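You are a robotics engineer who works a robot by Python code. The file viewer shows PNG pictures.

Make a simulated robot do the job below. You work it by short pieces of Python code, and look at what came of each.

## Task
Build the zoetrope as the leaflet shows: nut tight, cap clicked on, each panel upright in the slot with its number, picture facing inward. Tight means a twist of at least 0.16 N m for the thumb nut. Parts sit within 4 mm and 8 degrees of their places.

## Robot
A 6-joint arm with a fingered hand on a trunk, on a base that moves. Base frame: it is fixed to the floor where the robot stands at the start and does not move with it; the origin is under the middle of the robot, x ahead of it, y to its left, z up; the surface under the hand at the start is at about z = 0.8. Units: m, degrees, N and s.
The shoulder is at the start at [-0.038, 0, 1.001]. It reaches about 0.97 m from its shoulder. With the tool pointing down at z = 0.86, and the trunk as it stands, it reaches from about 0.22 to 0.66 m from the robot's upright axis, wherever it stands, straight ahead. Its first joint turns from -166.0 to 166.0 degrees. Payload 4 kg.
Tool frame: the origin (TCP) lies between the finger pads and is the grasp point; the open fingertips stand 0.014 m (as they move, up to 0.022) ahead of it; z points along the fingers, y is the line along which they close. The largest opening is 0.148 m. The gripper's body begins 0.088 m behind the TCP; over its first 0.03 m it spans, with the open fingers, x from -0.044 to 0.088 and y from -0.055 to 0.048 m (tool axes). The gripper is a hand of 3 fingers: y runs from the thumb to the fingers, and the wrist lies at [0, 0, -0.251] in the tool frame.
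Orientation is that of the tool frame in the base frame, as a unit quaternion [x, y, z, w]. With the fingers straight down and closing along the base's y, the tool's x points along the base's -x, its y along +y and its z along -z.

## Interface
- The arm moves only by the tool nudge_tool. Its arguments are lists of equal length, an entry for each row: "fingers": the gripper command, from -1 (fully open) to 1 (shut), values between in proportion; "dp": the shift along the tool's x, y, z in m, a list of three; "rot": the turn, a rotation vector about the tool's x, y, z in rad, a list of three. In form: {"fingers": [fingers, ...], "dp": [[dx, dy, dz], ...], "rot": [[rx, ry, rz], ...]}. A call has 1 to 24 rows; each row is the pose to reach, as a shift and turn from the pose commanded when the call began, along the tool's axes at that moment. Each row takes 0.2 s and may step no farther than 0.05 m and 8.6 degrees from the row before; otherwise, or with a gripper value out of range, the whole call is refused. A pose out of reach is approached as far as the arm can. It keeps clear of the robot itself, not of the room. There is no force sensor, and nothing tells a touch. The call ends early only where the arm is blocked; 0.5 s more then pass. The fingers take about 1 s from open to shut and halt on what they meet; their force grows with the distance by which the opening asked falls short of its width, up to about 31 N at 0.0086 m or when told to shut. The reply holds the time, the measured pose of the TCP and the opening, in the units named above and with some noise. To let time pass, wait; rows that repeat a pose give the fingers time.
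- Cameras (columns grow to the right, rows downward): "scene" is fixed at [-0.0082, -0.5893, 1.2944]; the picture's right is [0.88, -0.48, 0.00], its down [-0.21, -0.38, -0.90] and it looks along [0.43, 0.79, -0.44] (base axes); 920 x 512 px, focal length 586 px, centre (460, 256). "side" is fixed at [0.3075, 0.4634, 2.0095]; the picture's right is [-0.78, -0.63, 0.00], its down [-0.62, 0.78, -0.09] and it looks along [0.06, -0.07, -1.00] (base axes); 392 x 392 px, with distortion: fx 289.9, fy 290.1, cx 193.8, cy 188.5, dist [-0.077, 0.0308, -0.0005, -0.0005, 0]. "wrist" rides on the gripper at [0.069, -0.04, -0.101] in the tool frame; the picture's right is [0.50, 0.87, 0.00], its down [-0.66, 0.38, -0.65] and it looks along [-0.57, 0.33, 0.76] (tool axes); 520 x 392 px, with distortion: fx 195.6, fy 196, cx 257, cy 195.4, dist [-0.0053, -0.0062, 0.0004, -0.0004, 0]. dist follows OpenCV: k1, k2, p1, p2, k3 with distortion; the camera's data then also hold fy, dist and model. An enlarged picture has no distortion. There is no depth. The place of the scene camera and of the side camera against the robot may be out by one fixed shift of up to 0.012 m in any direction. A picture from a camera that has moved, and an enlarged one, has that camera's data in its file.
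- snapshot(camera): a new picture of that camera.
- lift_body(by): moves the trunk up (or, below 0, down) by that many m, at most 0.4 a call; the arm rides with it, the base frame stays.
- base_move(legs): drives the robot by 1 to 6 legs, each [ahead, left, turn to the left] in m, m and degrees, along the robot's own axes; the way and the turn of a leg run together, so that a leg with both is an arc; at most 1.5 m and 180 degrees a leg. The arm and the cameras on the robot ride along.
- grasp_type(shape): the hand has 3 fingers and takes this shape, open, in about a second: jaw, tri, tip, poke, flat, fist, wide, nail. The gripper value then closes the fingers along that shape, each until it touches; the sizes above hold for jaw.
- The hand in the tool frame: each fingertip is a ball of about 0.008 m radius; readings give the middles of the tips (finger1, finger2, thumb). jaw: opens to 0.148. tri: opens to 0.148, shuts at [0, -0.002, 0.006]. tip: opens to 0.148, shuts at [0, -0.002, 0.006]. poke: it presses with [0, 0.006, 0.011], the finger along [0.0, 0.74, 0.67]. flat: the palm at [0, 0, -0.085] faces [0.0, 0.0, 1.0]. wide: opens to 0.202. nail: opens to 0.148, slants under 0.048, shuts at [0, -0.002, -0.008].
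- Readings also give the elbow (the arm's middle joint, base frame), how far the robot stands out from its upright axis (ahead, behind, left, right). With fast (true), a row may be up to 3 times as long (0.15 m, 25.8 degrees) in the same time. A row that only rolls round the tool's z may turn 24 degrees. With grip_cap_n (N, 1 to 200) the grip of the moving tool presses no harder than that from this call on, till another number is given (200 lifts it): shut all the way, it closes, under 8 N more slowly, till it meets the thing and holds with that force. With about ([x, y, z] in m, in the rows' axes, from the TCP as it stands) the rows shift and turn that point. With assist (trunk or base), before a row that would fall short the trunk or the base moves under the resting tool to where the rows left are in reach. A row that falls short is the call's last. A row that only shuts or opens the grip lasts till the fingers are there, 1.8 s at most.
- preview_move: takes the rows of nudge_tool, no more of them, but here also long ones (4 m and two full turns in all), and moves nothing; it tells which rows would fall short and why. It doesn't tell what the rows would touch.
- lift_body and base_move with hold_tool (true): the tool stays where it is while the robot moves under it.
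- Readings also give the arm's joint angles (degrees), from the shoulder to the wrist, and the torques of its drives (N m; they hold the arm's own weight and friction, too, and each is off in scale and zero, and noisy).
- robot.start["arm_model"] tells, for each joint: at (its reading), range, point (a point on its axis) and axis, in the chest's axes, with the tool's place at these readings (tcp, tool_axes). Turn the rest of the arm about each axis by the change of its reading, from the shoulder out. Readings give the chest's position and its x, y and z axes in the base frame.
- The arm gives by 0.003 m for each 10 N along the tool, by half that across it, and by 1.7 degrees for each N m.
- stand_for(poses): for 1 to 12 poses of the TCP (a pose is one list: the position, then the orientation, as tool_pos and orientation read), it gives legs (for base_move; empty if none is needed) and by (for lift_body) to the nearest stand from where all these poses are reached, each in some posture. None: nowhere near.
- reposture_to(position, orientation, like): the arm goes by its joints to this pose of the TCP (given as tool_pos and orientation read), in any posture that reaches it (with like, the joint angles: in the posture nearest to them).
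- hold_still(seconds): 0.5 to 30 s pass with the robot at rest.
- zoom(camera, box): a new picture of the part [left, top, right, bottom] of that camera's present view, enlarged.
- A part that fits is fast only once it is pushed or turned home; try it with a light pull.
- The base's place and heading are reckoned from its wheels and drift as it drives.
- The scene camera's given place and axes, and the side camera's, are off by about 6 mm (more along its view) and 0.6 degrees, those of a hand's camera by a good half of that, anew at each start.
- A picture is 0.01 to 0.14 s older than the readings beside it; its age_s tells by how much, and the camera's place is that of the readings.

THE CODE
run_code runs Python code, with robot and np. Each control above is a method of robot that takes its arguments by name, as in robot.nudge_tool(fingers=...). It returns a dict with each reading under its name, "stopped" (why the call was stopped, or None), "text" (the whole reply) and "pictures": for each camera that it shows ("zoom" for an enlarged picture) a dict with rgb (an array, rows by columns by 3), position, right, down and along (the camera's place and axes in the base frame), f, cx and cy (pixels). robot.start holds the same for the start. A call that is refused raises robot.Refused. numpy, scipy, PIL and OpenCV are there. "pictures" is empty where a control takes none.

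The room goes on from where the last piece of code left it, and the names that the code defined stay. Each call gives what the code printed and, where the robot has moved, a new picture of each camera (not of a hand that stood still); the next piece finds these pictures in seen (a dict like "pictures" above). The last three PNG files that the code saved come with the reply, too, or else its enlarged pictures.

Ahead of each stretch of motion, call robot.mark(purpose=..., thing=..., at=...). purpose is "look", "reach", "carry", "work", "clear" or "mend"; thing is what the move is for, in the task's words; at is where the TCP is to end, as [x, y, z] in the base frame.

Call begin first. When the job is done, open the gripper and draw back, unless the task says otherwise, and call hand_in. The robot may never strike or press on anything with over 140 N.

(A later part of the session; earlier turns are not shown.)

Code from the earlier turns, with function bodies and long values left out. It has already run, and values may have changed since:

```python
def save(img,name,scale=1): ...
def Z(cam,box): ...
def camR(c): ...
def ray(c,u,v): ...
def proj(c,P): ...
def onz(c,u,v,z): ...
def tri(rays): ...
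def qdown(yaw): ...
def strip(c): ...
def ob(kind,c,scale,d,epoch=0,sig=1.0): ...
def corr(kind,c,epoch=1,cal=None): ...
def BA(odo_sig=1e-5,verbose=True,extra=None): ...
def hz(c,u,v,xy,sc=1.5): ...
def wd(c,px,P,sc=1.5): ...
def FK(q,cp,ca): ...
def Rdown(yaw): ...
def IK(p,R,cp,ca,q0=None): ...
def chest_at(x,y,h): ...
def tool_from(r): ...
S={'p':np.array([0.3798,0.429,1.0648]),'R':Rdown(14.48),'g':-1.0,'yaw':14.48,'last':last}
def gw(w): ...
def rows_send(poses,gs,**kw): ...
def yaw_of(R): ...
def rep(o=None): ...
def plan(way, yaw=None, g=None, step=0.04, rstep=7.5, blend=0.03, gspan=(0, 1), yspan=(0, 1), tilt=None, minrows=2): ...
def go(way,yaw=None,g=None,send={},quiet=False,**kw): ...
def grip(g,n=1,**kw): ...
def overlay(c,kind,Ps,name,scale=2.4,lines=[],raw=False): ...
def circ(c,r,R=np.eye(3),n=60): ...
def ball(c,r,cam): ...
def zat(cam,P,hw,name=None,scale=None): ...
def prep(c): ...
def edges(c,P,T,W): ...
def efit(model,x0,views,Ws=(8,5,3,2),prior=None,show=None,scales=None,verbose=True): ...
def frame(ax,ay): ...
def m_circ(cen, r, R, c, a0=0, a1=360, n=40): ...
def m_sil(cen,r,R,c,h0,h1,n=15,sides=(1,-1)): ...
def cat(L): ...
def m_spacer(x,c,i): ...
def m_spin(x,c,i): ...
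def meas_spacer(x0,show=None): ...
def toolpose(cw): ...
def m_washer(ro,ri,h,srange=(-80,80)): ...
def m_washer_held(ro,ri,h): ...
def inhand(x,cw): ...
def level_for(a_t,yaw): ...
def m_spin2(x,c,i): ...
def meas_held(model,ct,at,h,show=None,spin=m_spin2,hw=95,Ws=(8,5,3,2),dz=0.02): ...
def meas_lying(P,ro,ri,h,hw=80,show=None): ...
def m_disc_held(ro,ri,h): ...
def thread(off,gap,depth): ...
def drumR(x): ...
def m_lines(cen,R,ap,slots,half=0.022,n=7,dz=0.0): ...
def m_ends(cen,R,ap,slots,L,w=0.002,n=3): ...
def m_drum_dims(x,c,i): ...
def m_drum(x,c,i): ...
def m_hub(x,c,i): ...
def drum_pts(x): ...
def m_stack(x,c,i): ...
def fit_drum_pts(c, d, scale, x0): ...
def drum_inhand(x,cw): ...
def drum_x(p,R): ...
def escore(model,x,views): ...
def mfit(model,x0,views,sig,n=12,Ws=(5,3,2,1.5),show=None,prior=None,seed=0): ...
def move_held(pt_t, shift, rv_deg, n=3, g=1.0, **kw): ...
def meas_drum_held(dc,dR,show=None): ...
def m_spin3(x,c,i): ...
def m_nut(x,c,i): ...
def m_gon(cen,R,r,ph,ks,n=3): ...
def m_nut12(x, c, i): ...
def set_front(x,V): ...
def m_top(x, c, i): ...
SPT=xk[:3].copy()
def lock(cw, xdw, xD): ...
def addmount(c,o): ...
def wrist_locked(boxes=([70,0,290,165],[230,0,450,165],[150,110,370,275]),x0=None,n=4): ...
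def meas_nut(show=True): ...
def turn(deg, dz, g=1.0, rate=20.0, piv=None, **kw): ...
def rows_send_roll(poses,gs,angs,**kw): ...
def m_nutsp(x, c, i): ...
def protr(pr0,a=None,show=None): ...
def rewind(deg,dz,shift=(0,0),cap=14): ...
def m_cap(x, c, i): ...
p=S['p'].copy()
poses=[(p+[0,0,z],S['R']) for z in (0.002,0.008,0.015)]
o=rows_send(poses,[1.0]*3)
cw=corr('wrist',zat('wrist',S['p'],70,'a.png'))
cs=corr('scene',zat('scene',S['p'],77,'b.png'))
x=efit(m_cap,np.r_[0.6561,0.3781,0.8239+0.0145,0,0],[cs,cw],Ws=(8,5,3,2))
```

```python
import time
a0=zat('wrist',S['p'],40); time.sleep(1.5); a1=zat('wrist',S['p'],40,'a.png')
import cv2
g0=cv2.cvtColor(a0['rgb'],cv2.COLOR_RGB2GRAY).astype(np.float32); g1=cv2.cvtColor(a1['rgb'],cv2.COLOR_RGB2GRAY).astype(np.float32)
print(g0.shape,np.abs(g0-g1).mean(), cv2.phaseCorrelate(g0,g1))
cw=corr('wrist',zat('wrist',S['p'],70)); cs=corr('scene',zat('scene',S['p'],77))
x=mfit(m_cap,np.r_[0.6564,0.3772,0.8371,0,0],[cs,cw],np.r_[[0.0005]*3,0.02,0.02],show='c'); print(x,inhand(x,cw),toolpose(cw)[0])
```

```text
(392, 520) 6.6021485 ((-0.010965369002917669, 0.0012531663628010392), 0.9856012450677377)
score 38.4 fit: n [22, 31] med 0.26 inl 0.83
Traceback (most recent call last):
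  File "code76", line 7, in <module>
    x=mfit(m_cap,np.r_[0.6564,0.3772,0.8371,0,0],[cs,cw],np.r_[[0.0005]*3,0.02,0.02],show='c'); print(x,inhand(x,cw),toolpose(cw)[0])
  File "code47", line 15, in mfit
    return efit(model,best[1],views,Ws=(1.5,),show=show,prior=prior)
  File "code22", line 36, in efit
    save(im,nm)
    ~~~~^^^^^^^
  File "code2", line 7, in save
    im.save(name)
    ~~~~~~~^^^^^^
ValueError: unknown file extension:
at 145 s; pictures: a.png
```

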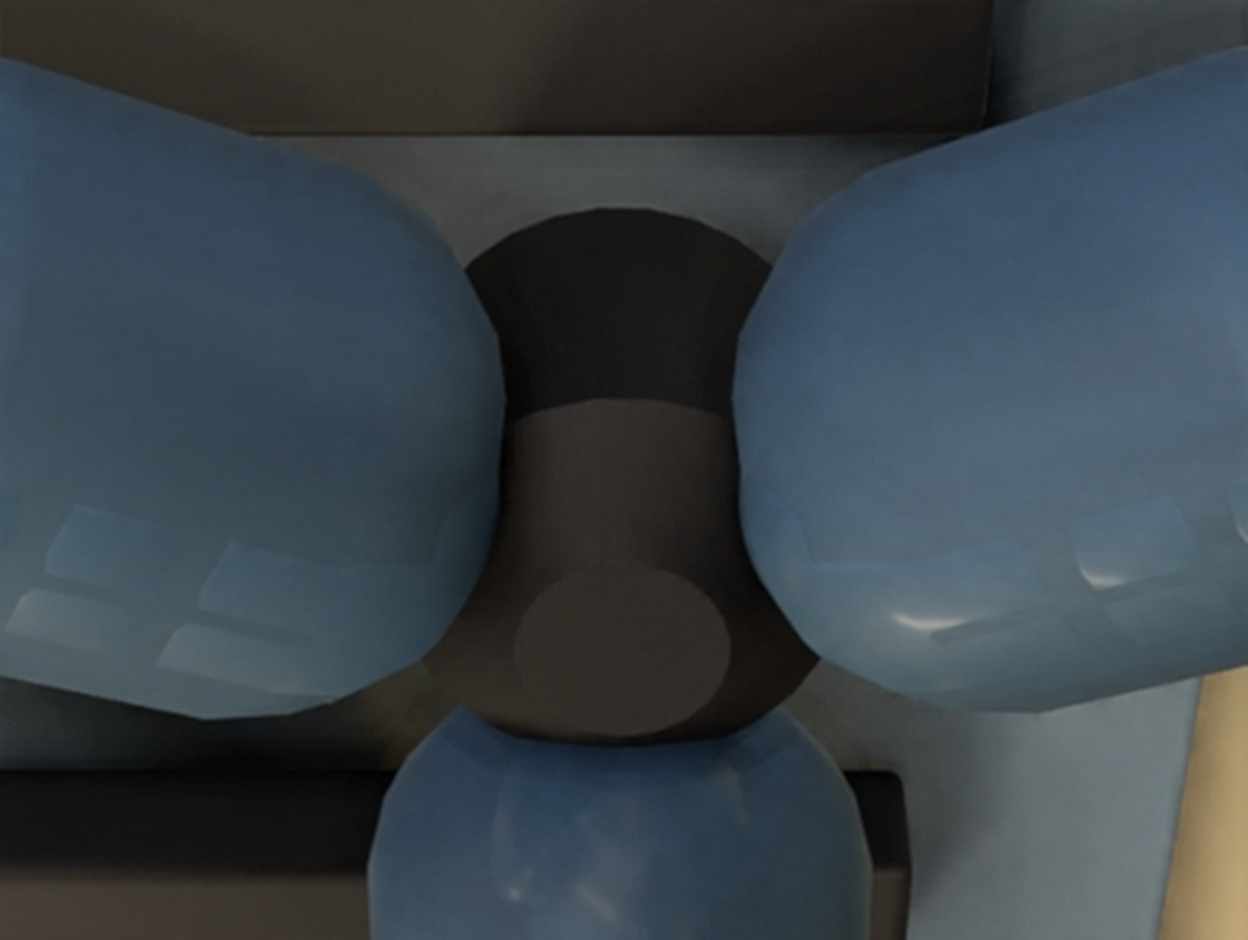

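```python
x=efit(m_cap,np.r_[0.6564,0.3772,0.8371,0,0],[cs,cw],Ws=(3,2,1.5)); ct,at=inhand(x,cw); print(x,ct,at)
o=go([(0.6557,0.3792,0.885),(0.57,0.345,0.98),(0.44,0.29,1.0),(0.3662,0.2746,1.0),(0.3662,0.2746,0.979)],yaw=-80,step=0.033,blend=[0.04,0.05,0.04,0.02],yspan=(0.15,0.8))
x,off,gap,V=meas_held(m_cap,ct,at,0.0181,show=['a.png','b.png'],spin=m_spin3,hw=60,dz=0.012,Ws=(5,3,2))
```

```text
fit: n [24, 31] med 0.33 inl 0.84
[ 0.6564  0.3771  0.837  -0.0335 -0.0093] [ 0.0002 -0.0009 -0.0083] [ 0.0303 -0.0128 -0.9995]
t 148.3 cmd [0.3662 0.2746 0.979 ] err mm [-1.4 -0.3  0.4] rot err [-0.09  0.07 -0.18] w 0.013 None
  q [10.3, -16.2, 0.0, 126.4, 2.2, 58.8, -6.6] tau [0.06, -6.75, -0.27, -6.91, -0.07, 0.12, -0.01] chest [0.0194, 0.2353, 1.0068] tips [[0.0122, 0.0068, -0.0085], [-0.0125, 0.0057, -0.0083], [-0.0001, -0.014, -0.0092]]
fit: n [39, 35] med 0.23 inl 0.99
numpy/_core/fromnumeric.py:3860: RuntimeWarning: Mean of empty slice.
  return _methods._mean(a, axis=axis, dtype=dtype,
numpy/_core/_methods.py:144: RuntimeWarning: invalid value encountered in scalar divide
  ret = ret.dtype.type(ret / rcount)
code22:28: RuntimeWarning: Mean of empty slice.
  if verbose: print('fit: n',[int(e[2].sum()) for e in E],'med',np.median(np.abs(s.fun)).round(2),'inl',(np.abs(s.fun)<1).mean().round(2))
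fit: n [0, 0] med nan inl nan
bottom [0.3658 0.2738 0.9699] gap mm 7.0 tilt [-2.905  -2.0943] spindle [-0.002  -0.5774  0.      0.8579] offset mm [-367.8303 -851.2418] in hand (array([ 0.0011, -0.0014, -0.0094]), array([ 0.0545, -0.0279, -0.9981]))
at 148 s; pictures: scene, wrist, side, a.png, b.png
```

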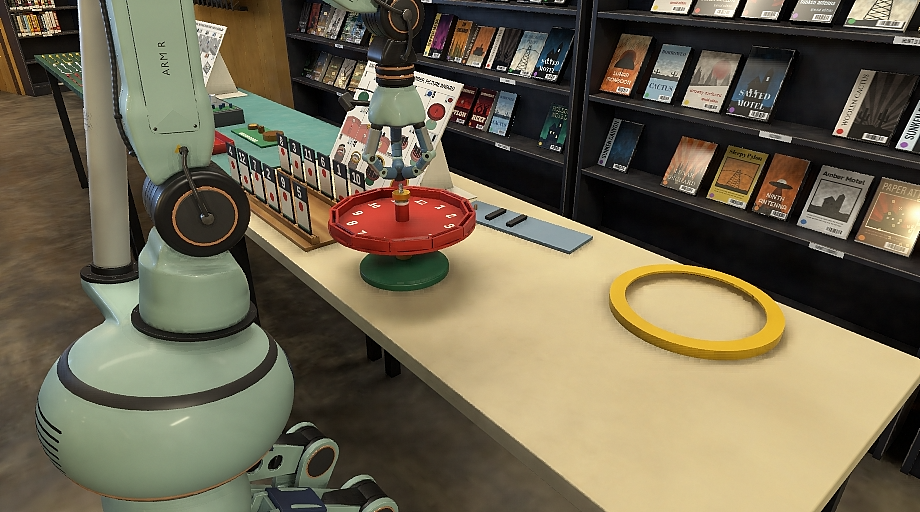

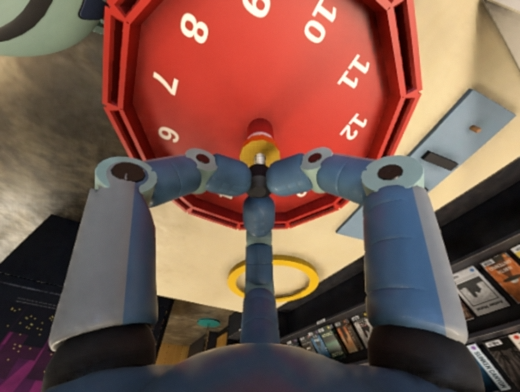

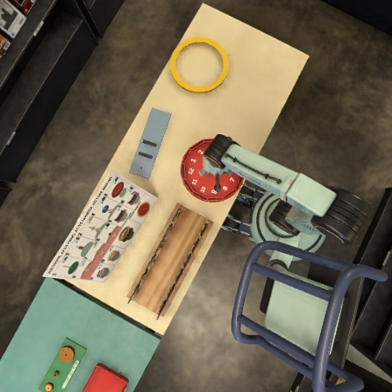

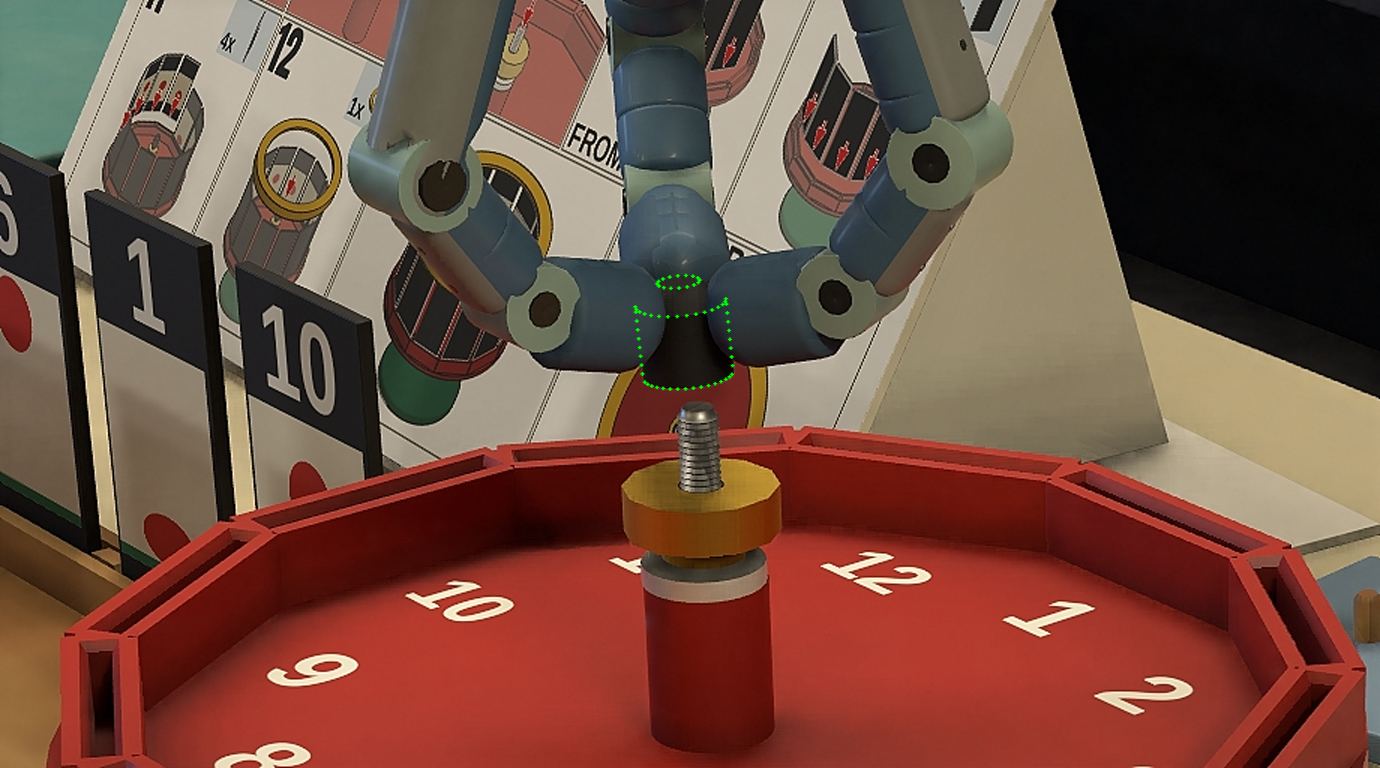

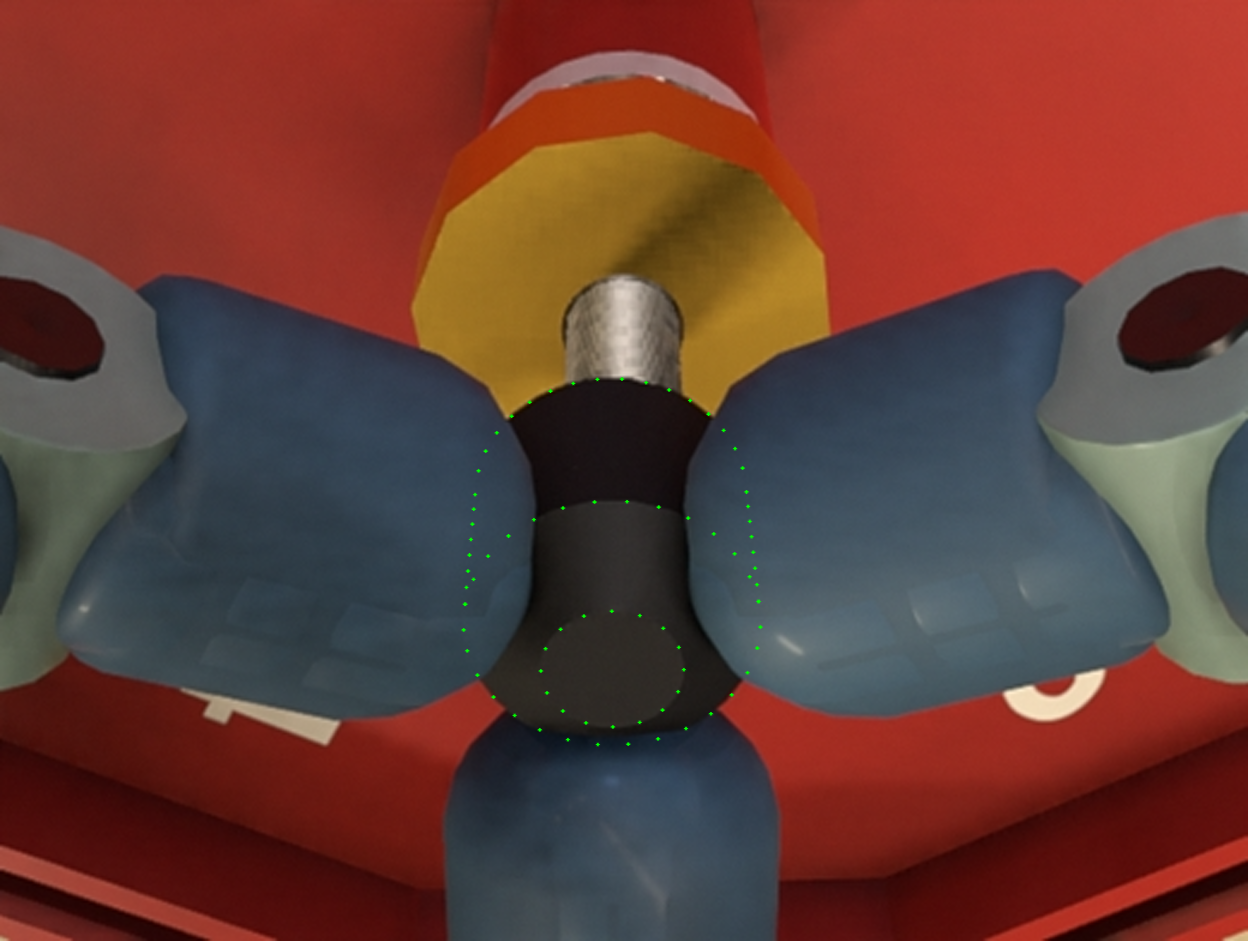

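```python
def m_stub(x,c,i):
    cen=np.array([x[0],x[1],SPT[2]])
    return m_sil(cen,x[2+i],np.eye(3),c,-0.015,-0.003 if i==0 else -0.010,20)
def meas_cap(ct,at,show=None):
    cw=corr('wrist',zat('wrist',S['p']-[0,0,0.012],60)); cs=corr('scene',zat('scene',S['p']-[0,0,0.012],77)); pt,Rt=toolpose(cw)
    a=Rt@at; x0=np.r_[pt+Rt@ct,-a[1],a[0]]; V=[cs,cw]
    x=efit(m_cap,x0,V,show=show,Ws=(5,3,2))
    return x,V
for k in range(3):
    x,V=meas_cap(np.array([0.0011,-0.0014,-0.0094]),np.array([0.0545,-0.0279,-0.9981]))
    xp=efit(m_stub,np.r_[SPT[:2],0.004,0.004],V,Ws=(6,4,2),show=['a.png','b.png'] if k==2 else None)
    b=x[:3]-frame(*x[3:5])[:,2]*0.0181
    print('top',x[:3],'bottom',b,'tilt',np.degrees(x[3:5]),'spindle',xp,'off',(xp[:2]-b[:2])*1000,inhand(x,V[1]))
```

```text
fit: n [39, 36] med 0.24 inl 0.97
fit: n [39, 40] med 0.31 inl 0.97
top [0.3651 0.2747 0.9879] bottom [0.3658 0.2738 0.9699] tilt [-2.9023 -2.1146] spindle [0.3674 0.2738 0.0038 0.0036] off [1.6151 0.0214] (array([ 0.0011, -0.0014, -0.0095]), array([ 0.0545, -0.0282, -0.9981]))
fit: n [37, 35] med 0.22 inl 0.99
fit: n [40, 40] med 0.25 inl 0.96
top [0.3651 0.2747 0.9879] bottom [0.3658 0.2738 0.9699] tilt [-2.8793 -2.0751] spindle [0.3674 0.2738 0.0038 0.0036] off [ 1.6237 -0.0031] (array([ 0.0011, -0.0014, -0.0094]), array([ 0.054 , -0.0276, -0.9982]))
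fit: n [39, 36] med 0.27 inl 0.97
fit: n [39, 40] med 0.25 inl 0.96
top [0.3651 0.2747 0.9879] bottom [0.3658 0.2738 0.9699] tilt [-2.9108 -2.09  ] spindle [0.3674 0.2738 0.0038 0.0036] off [1.6178 0.0003] (array([ 0.0011, -0.0014, -0.0094]), array([ 0.0546, -0.0278, -0.9981]))
at 148 s; pictures: a.png, b.png
```

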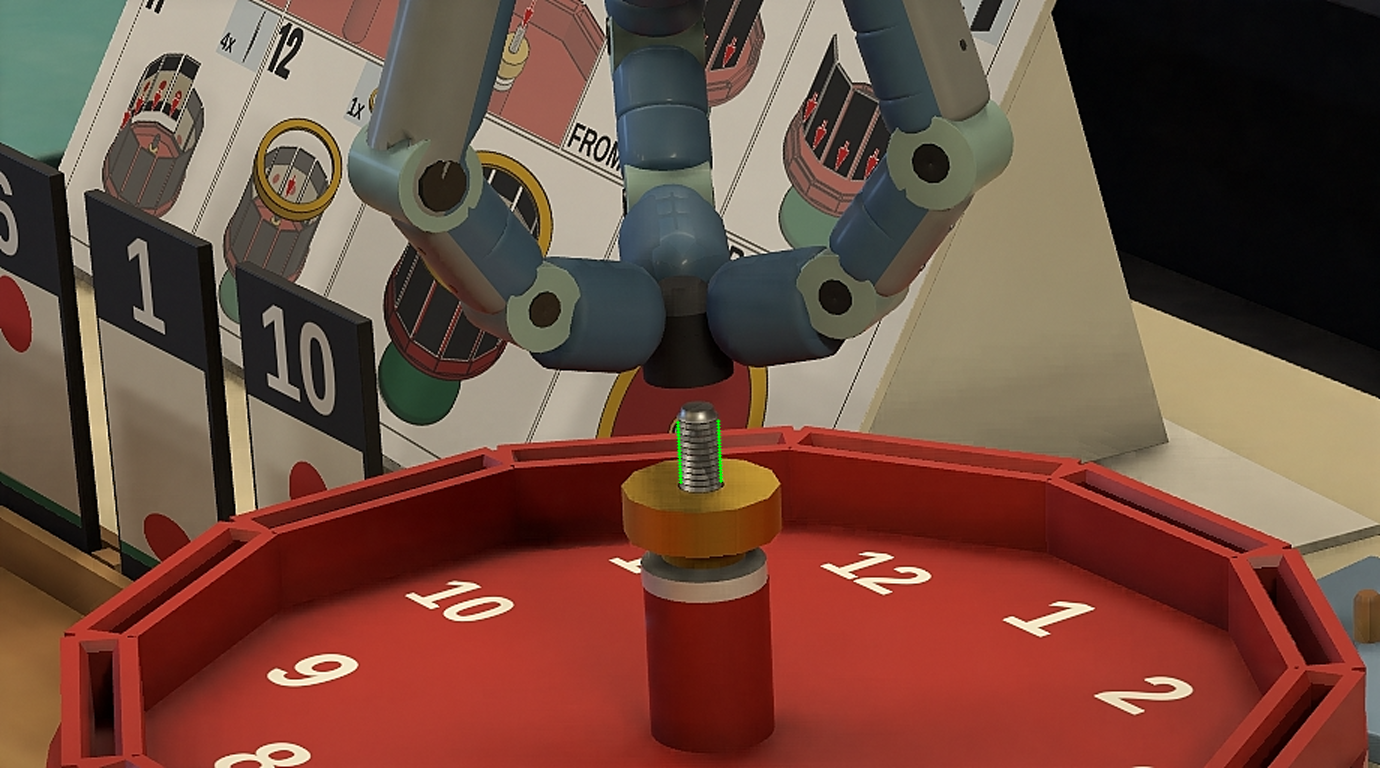

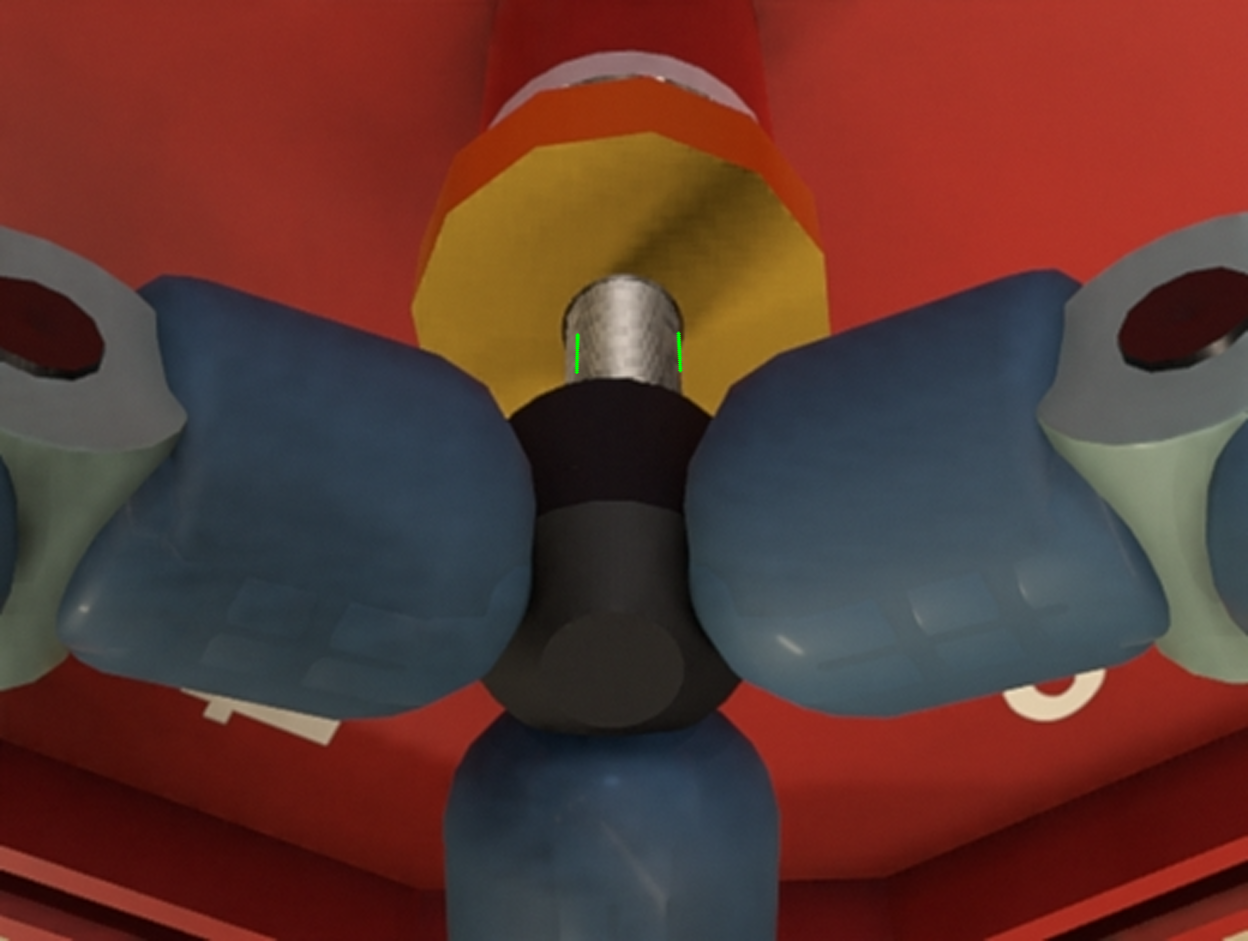

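```python
ct=np.array([0.0011,-0.0014,-0.0094]); at=np.array([0.0545,-0.0279,-0.9981]); bt=ct-at*0.0181
o=move_held(bt,[0.0012,-0.0003,-0.0042],[2.4,1.7,0],n=2)
def m_stub(x,c,i):
    cen=np.array([x[0],x[1],SPT[2]])
    return m_sil(cen,0.0039,np.eye(3),c,-0.015,-0.003 if i==0 else -0.011,20)
def rep_cap(show=None,show2=None):
    global x,V,xp,b
    x,V=meas_cap(ct,at,show)
    xp=efit(m_stub,np.r_[SPT[:2]],V,Ws=(4,2),show=show2)
    b=x[:3]-frame(*x[3:5])[:,2]*0.0181
    print('top',x[:3],'bottom',b,'tilt',np.degrees(x[3:5]),'spindle',xp,'off',(xp[:2]-b[:2])*1000,inhand(x,V[1]))
rep_cap(['a.png',None],[None,'b.png'])
```

```text
t 149.1 cmd [0.3677 0.2739 0.9748] err mm [-0.6 -0.8  0.3] rot err [-0.01 -0.12  0.39] w 0.013 None
  q [12.9, -14.5, 0.0, 125.6, 5.8, 59.6, -11.5] tau [0.81, -8.19, -0.01, -6.37, 0.02, -0.02, -0.08] chest [0.0195, 0.2353, 1.0068] tips [[0.0122, 0.0068, -0.0085], [-0.0125, 0.0057, -0.0083], [-0.0001, -0.014, -0.0092]]
fit: n [30, 35] med 0.44 inl 0.8
fit: n [40, 40] med 0.17 inl 0.91
top [0.3687 0.2723 0.9838] bottom [0.3688 0.2722 0.9657] tilt [-0.2011 -0.4127] spindle [0.3674 0.274 ] off [-1.3515  1.7485] (array([ 0.0008, -0.0013, -0.009 ]), array([ 0.0516, -0.0265, -0.9983]))
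at 149 s; pictures: scene, wrist, side, a.png, b.png
```

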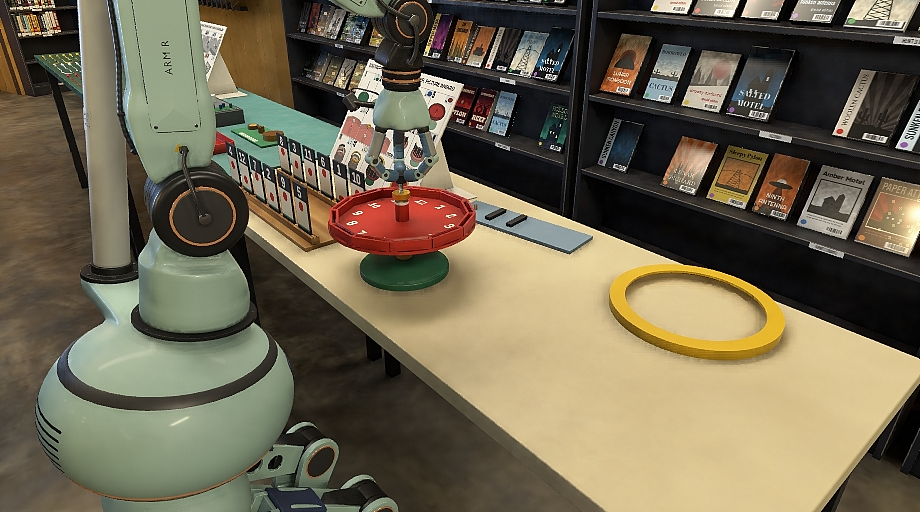

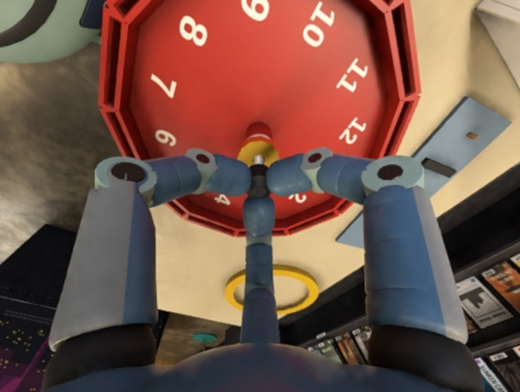

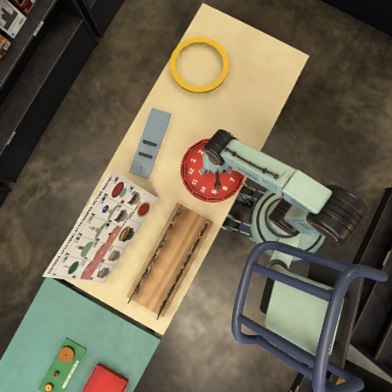

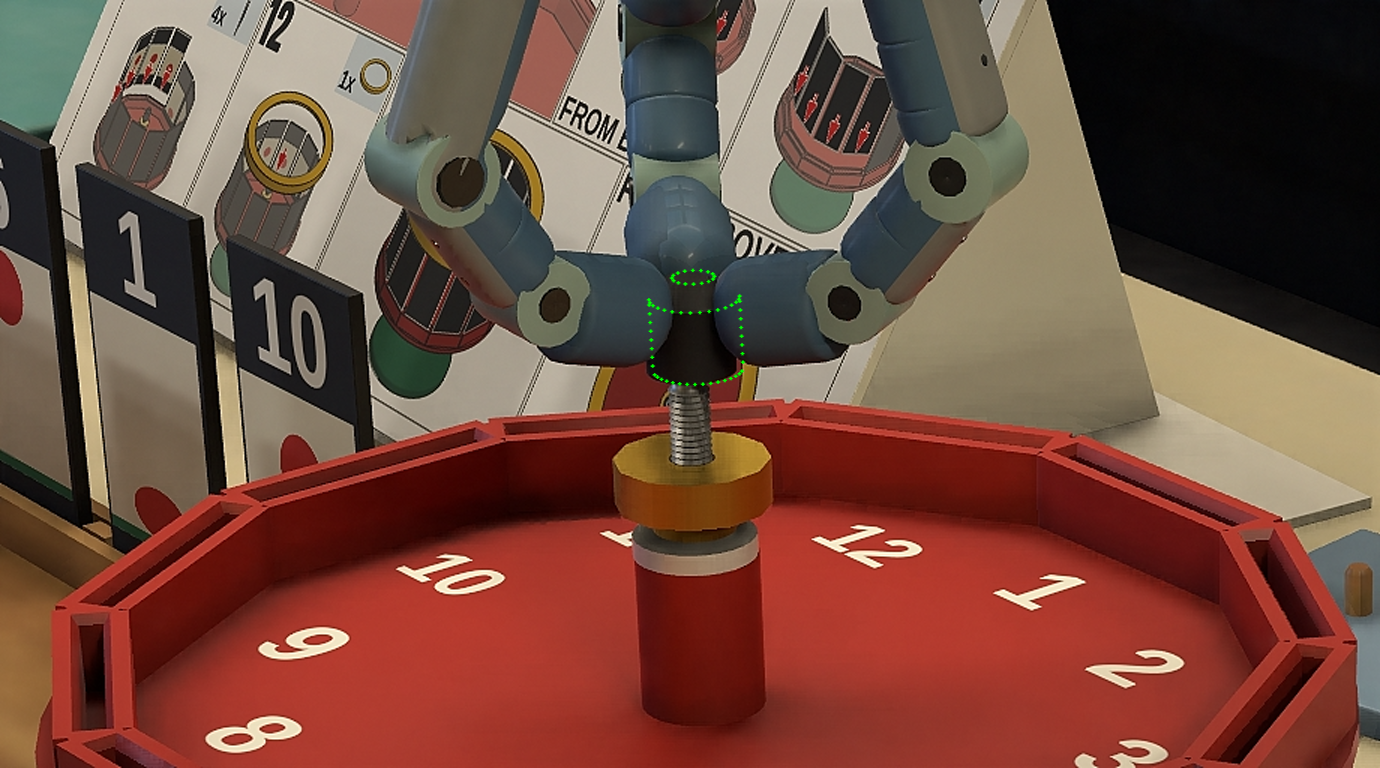

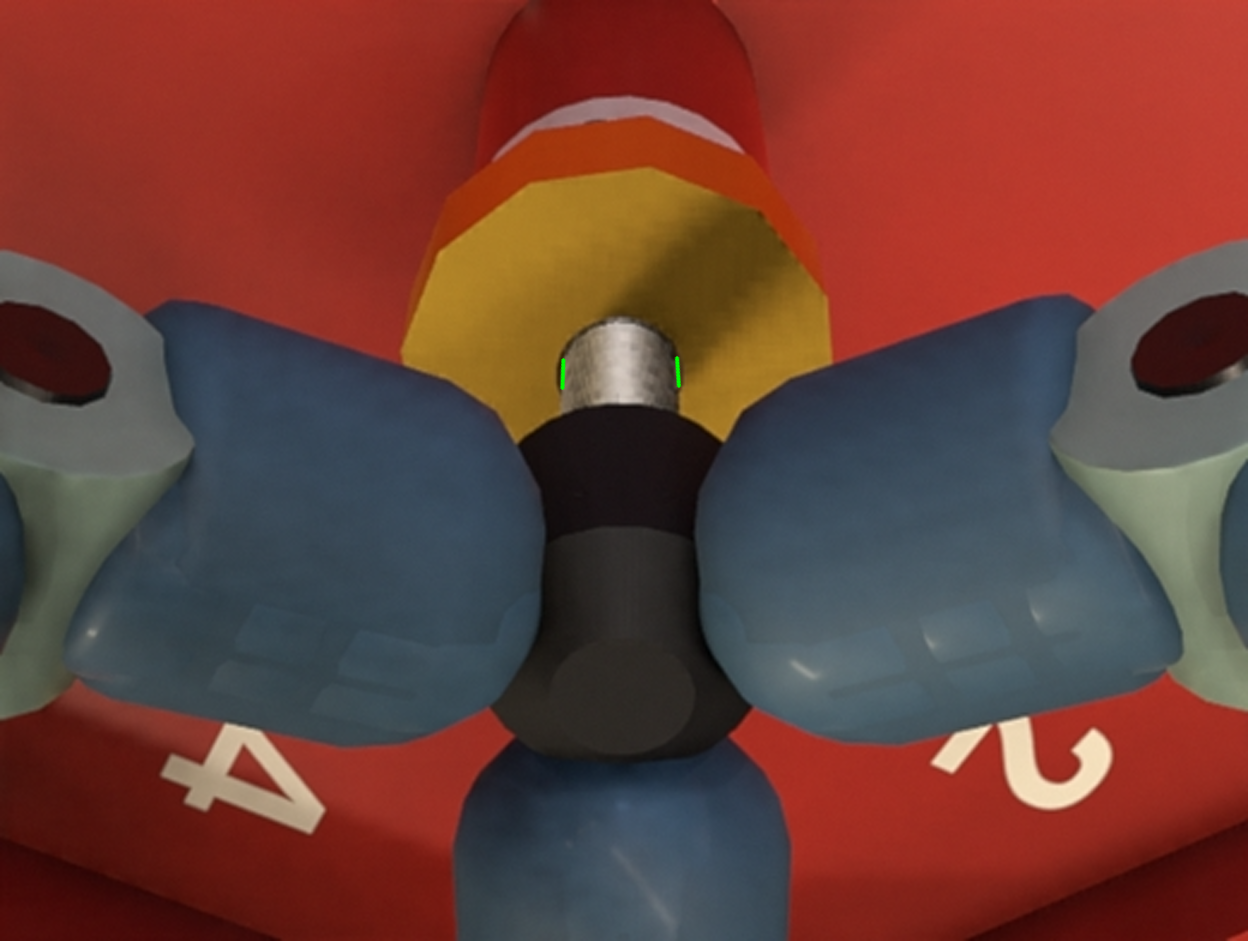

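```python
def rep_cap(show=None,show2=None):
    global x,V,xp,b
    x,V=meas_cap(ct,at,None)
    x=mfit(m_cap,x,V,np.r_[0.001,0.001,0.0007,0.015,0.015],n=20,show=show)
    xp=efit(m_stub,np.r_[SPT[:2]],V,Ws=(4,2),show=show2)
    b=x[:3]-frame(*x[3:5])[:,2]*0.0181
    print('top',x[:3],'bottom',b,'tilt',np.degrees(x[3:5]),'spindle',xp,'off',(xp[:2]-b[:2])*1000,inhand(x,V[1]))
rep_cap(['a.png','b.png'])
```

```text
fit: n [31, 35] med 0.36 inl 0.82
score 44.9 fit: n [27, 34] med 0.31 inl 0.89
fit: n [40, 40] med 0.18 inl 0.9
top [0.3687 0.2723 0.9838] bottom [0.3688 0.2722 0.9657] tilt [-0.252  -0.4132] spindle [0.3674 0.274 ] off [-1.3685  1.7684] (array([ 0.0008, -0.0013, -0.009 ]), array([ 0.0525, -0.0264, -0.9983]))
at 149 s; pictures: a.png, b.png
```

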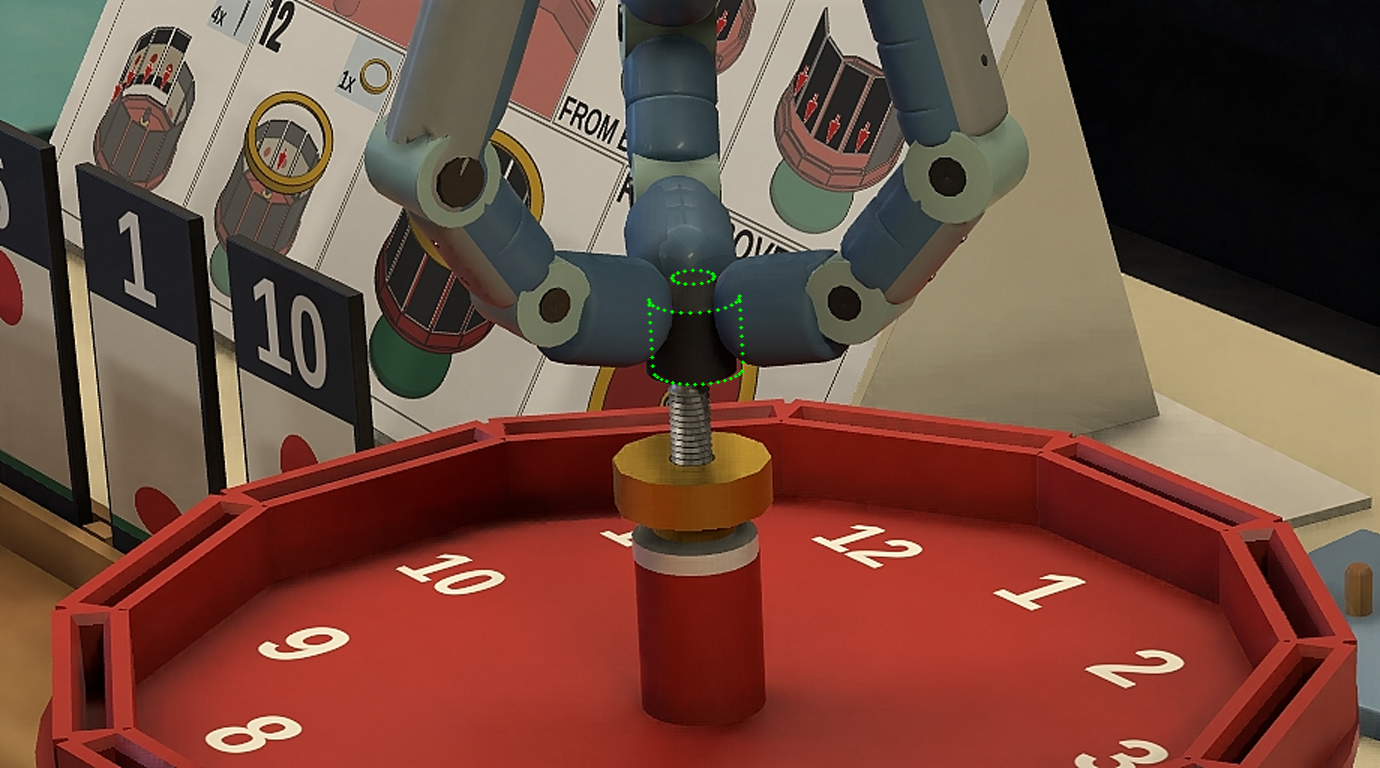

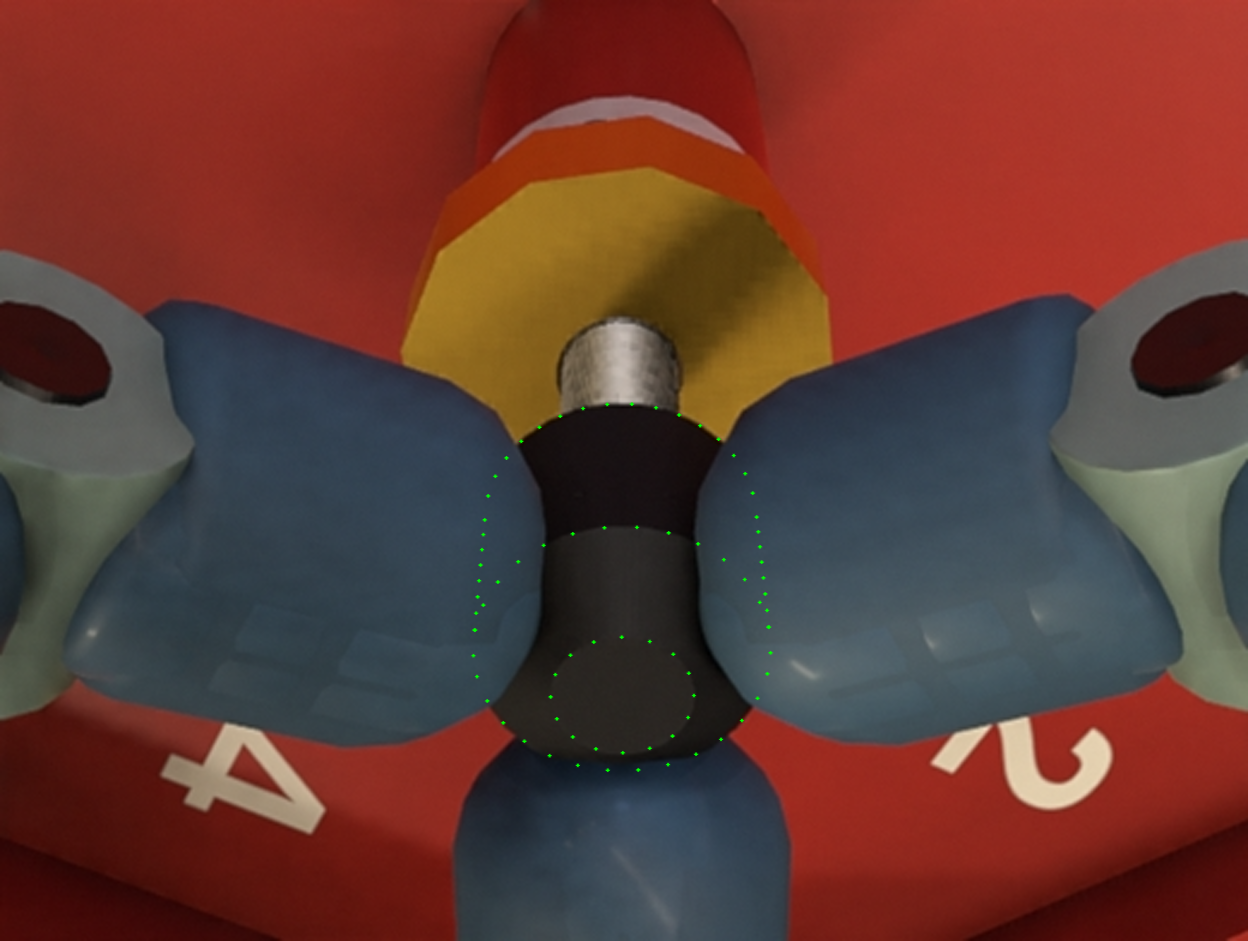

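```python
robot.mark(purpose='work',thing='cap',at=[0.3674,0.2743,0.958])
p1=S['p']+[-0.0003,0.0004,0]
zs=[-0.001,-0.003,-0.006,-0.009,-0.012]
o=rows_send([(p1+[0,0,z],S['R']) for z in zs],[1.0]*len(zs)); rep(o)
rep_cap(['a.png','b.png'])
```

```text
t 150.4 cmd [0.3674 0.2743 0.9628] err mm [-0.5 -0.9  0.3] rot err [ 0.08 -0.19  0.38] w 0.0131 None
  q [12.8, -13.8, 0.0, 127.0, 5.9, 57.5, -11.6] tau [-0.01, -7.28, -0.01, -5.5, -0.06, 0.22, -0.05] chest [0.0194, 0.2353, 1.0069] tips [[0.0122, 0.0068, -0.0085], [-0.0117, 0.0071, -0.0083], [-0.0001, -0.014, -0.0092]]
fit: n [17, 37] med 0.23 inl 0.87
score 61.8 fit: n [40, 32] med 0.17 inl 0.97
fit: n [27, 3] med 0.58 inl 0.7
top [0.3674 0.2741 0.9727] bottom [0.3677 0.274  0.9546] tilt [-0.4785 -1.2383] spindle [0.3676 0.2742] off [-0.1231  0.2341] (array([ 0.002 , -0.002 , -0.0108]), array([ 0.0586, -0.0389, -0.9975]))
at 150 s; pictures: scene, wrist, side, a.png, b.png
```

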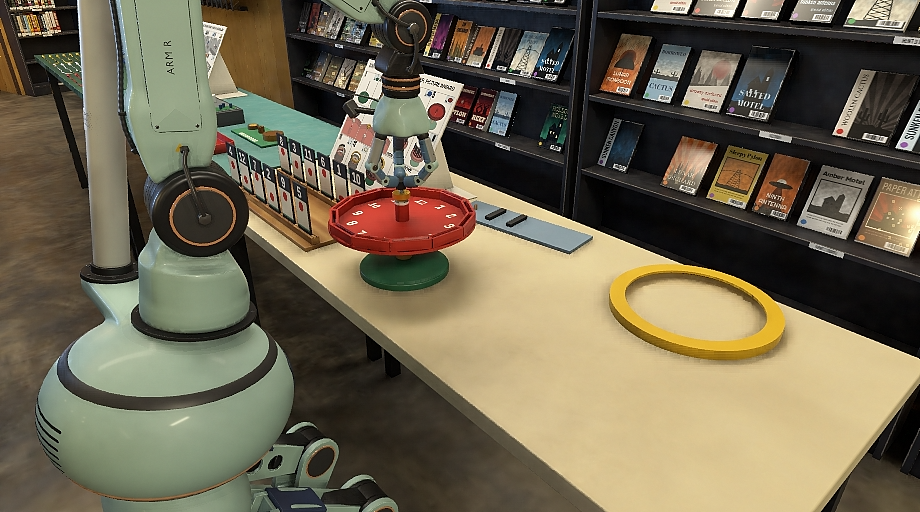

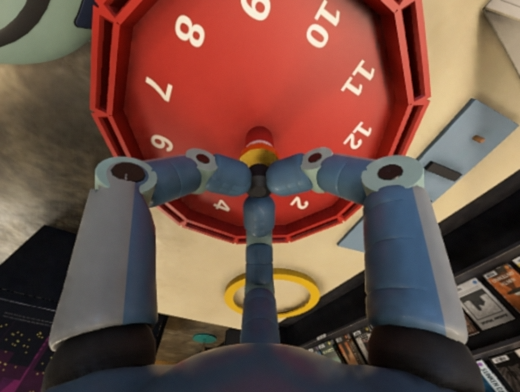

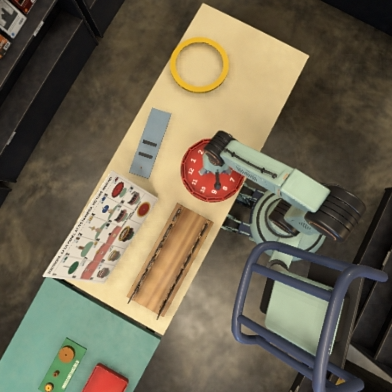

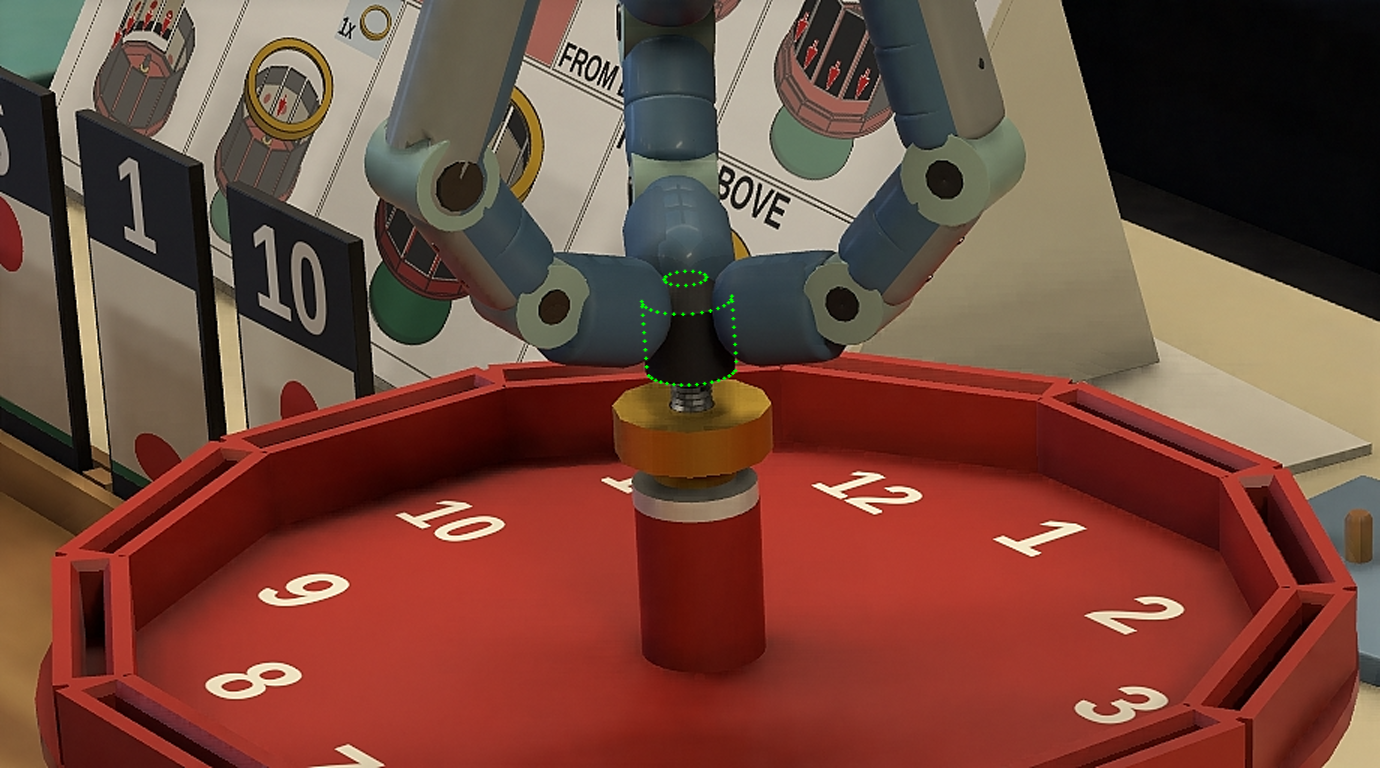

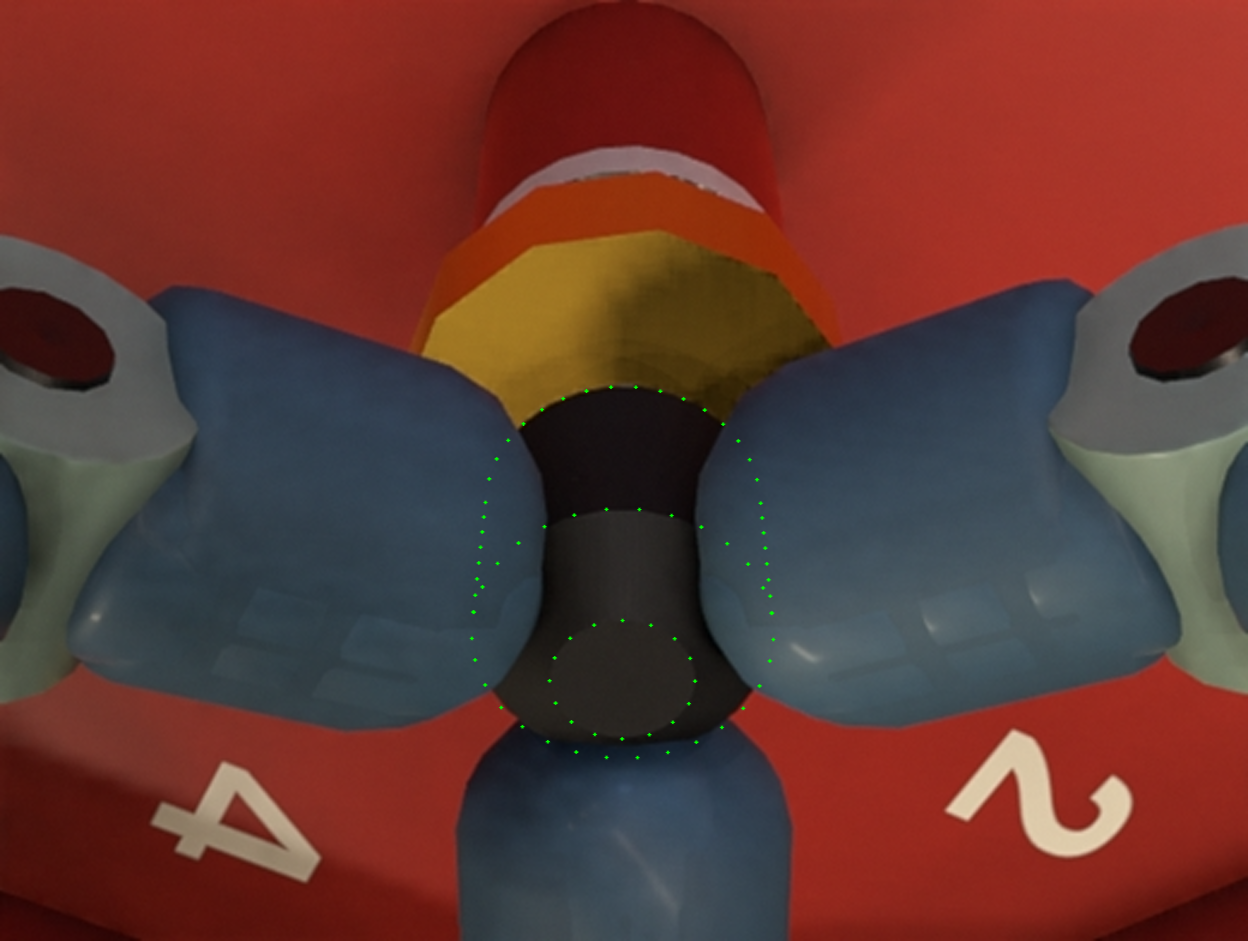

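```python
p1=S['p'].copy()
zs=[0,-0.002,-0.004,-0.006]
o=rows_send([(p1+[0,0,z],S['R']) for z in zs],[1.0]*len(zs),grip_cap_n=18); rep(o)
rep_cap(['a.png','b.png'])
```

```text
t 151.3 cmd [0.3674 0.2743 0.9568] err mm [ 0.6 -0.9  4.5] rot err [ 0.09 -0.35  0.38] w 0.0133 None
  q [12.8, -13.8, 0.0, 127.2, 5.9, 57.0, -11.6] tau [-0.16, -2.89, -0.03, -2.08, -0.49, 0.11, 0.0] chest [0.019, 0.2356, 1.0069] tips [[0.0122, 0.0068, -0.0085], [-0.0118, 0.0058, -0.0091], [0.0, -0.0134, -0.0097]]
fit: n [28, 34] med 0.29 inl 0.81
score 43.4 fit: n [38, 12] med 0.14 inl 0.92
fit: n [21, 6] med 0.76 inl 0.78
top [0.367  0.2729 0.9719] bottom [0.3669 0.2729 0.9538] tilt [0.1124 0.2557] spindle [0.3772 0.2961] off [10.278  23.2129] (array([ 0.001 , -0.0027, -0.0099]), array([ 0.0431, -0.0125, -0.999 ]))
at 151 s; pictures: scene, wrist, side, a.png, b.png
```

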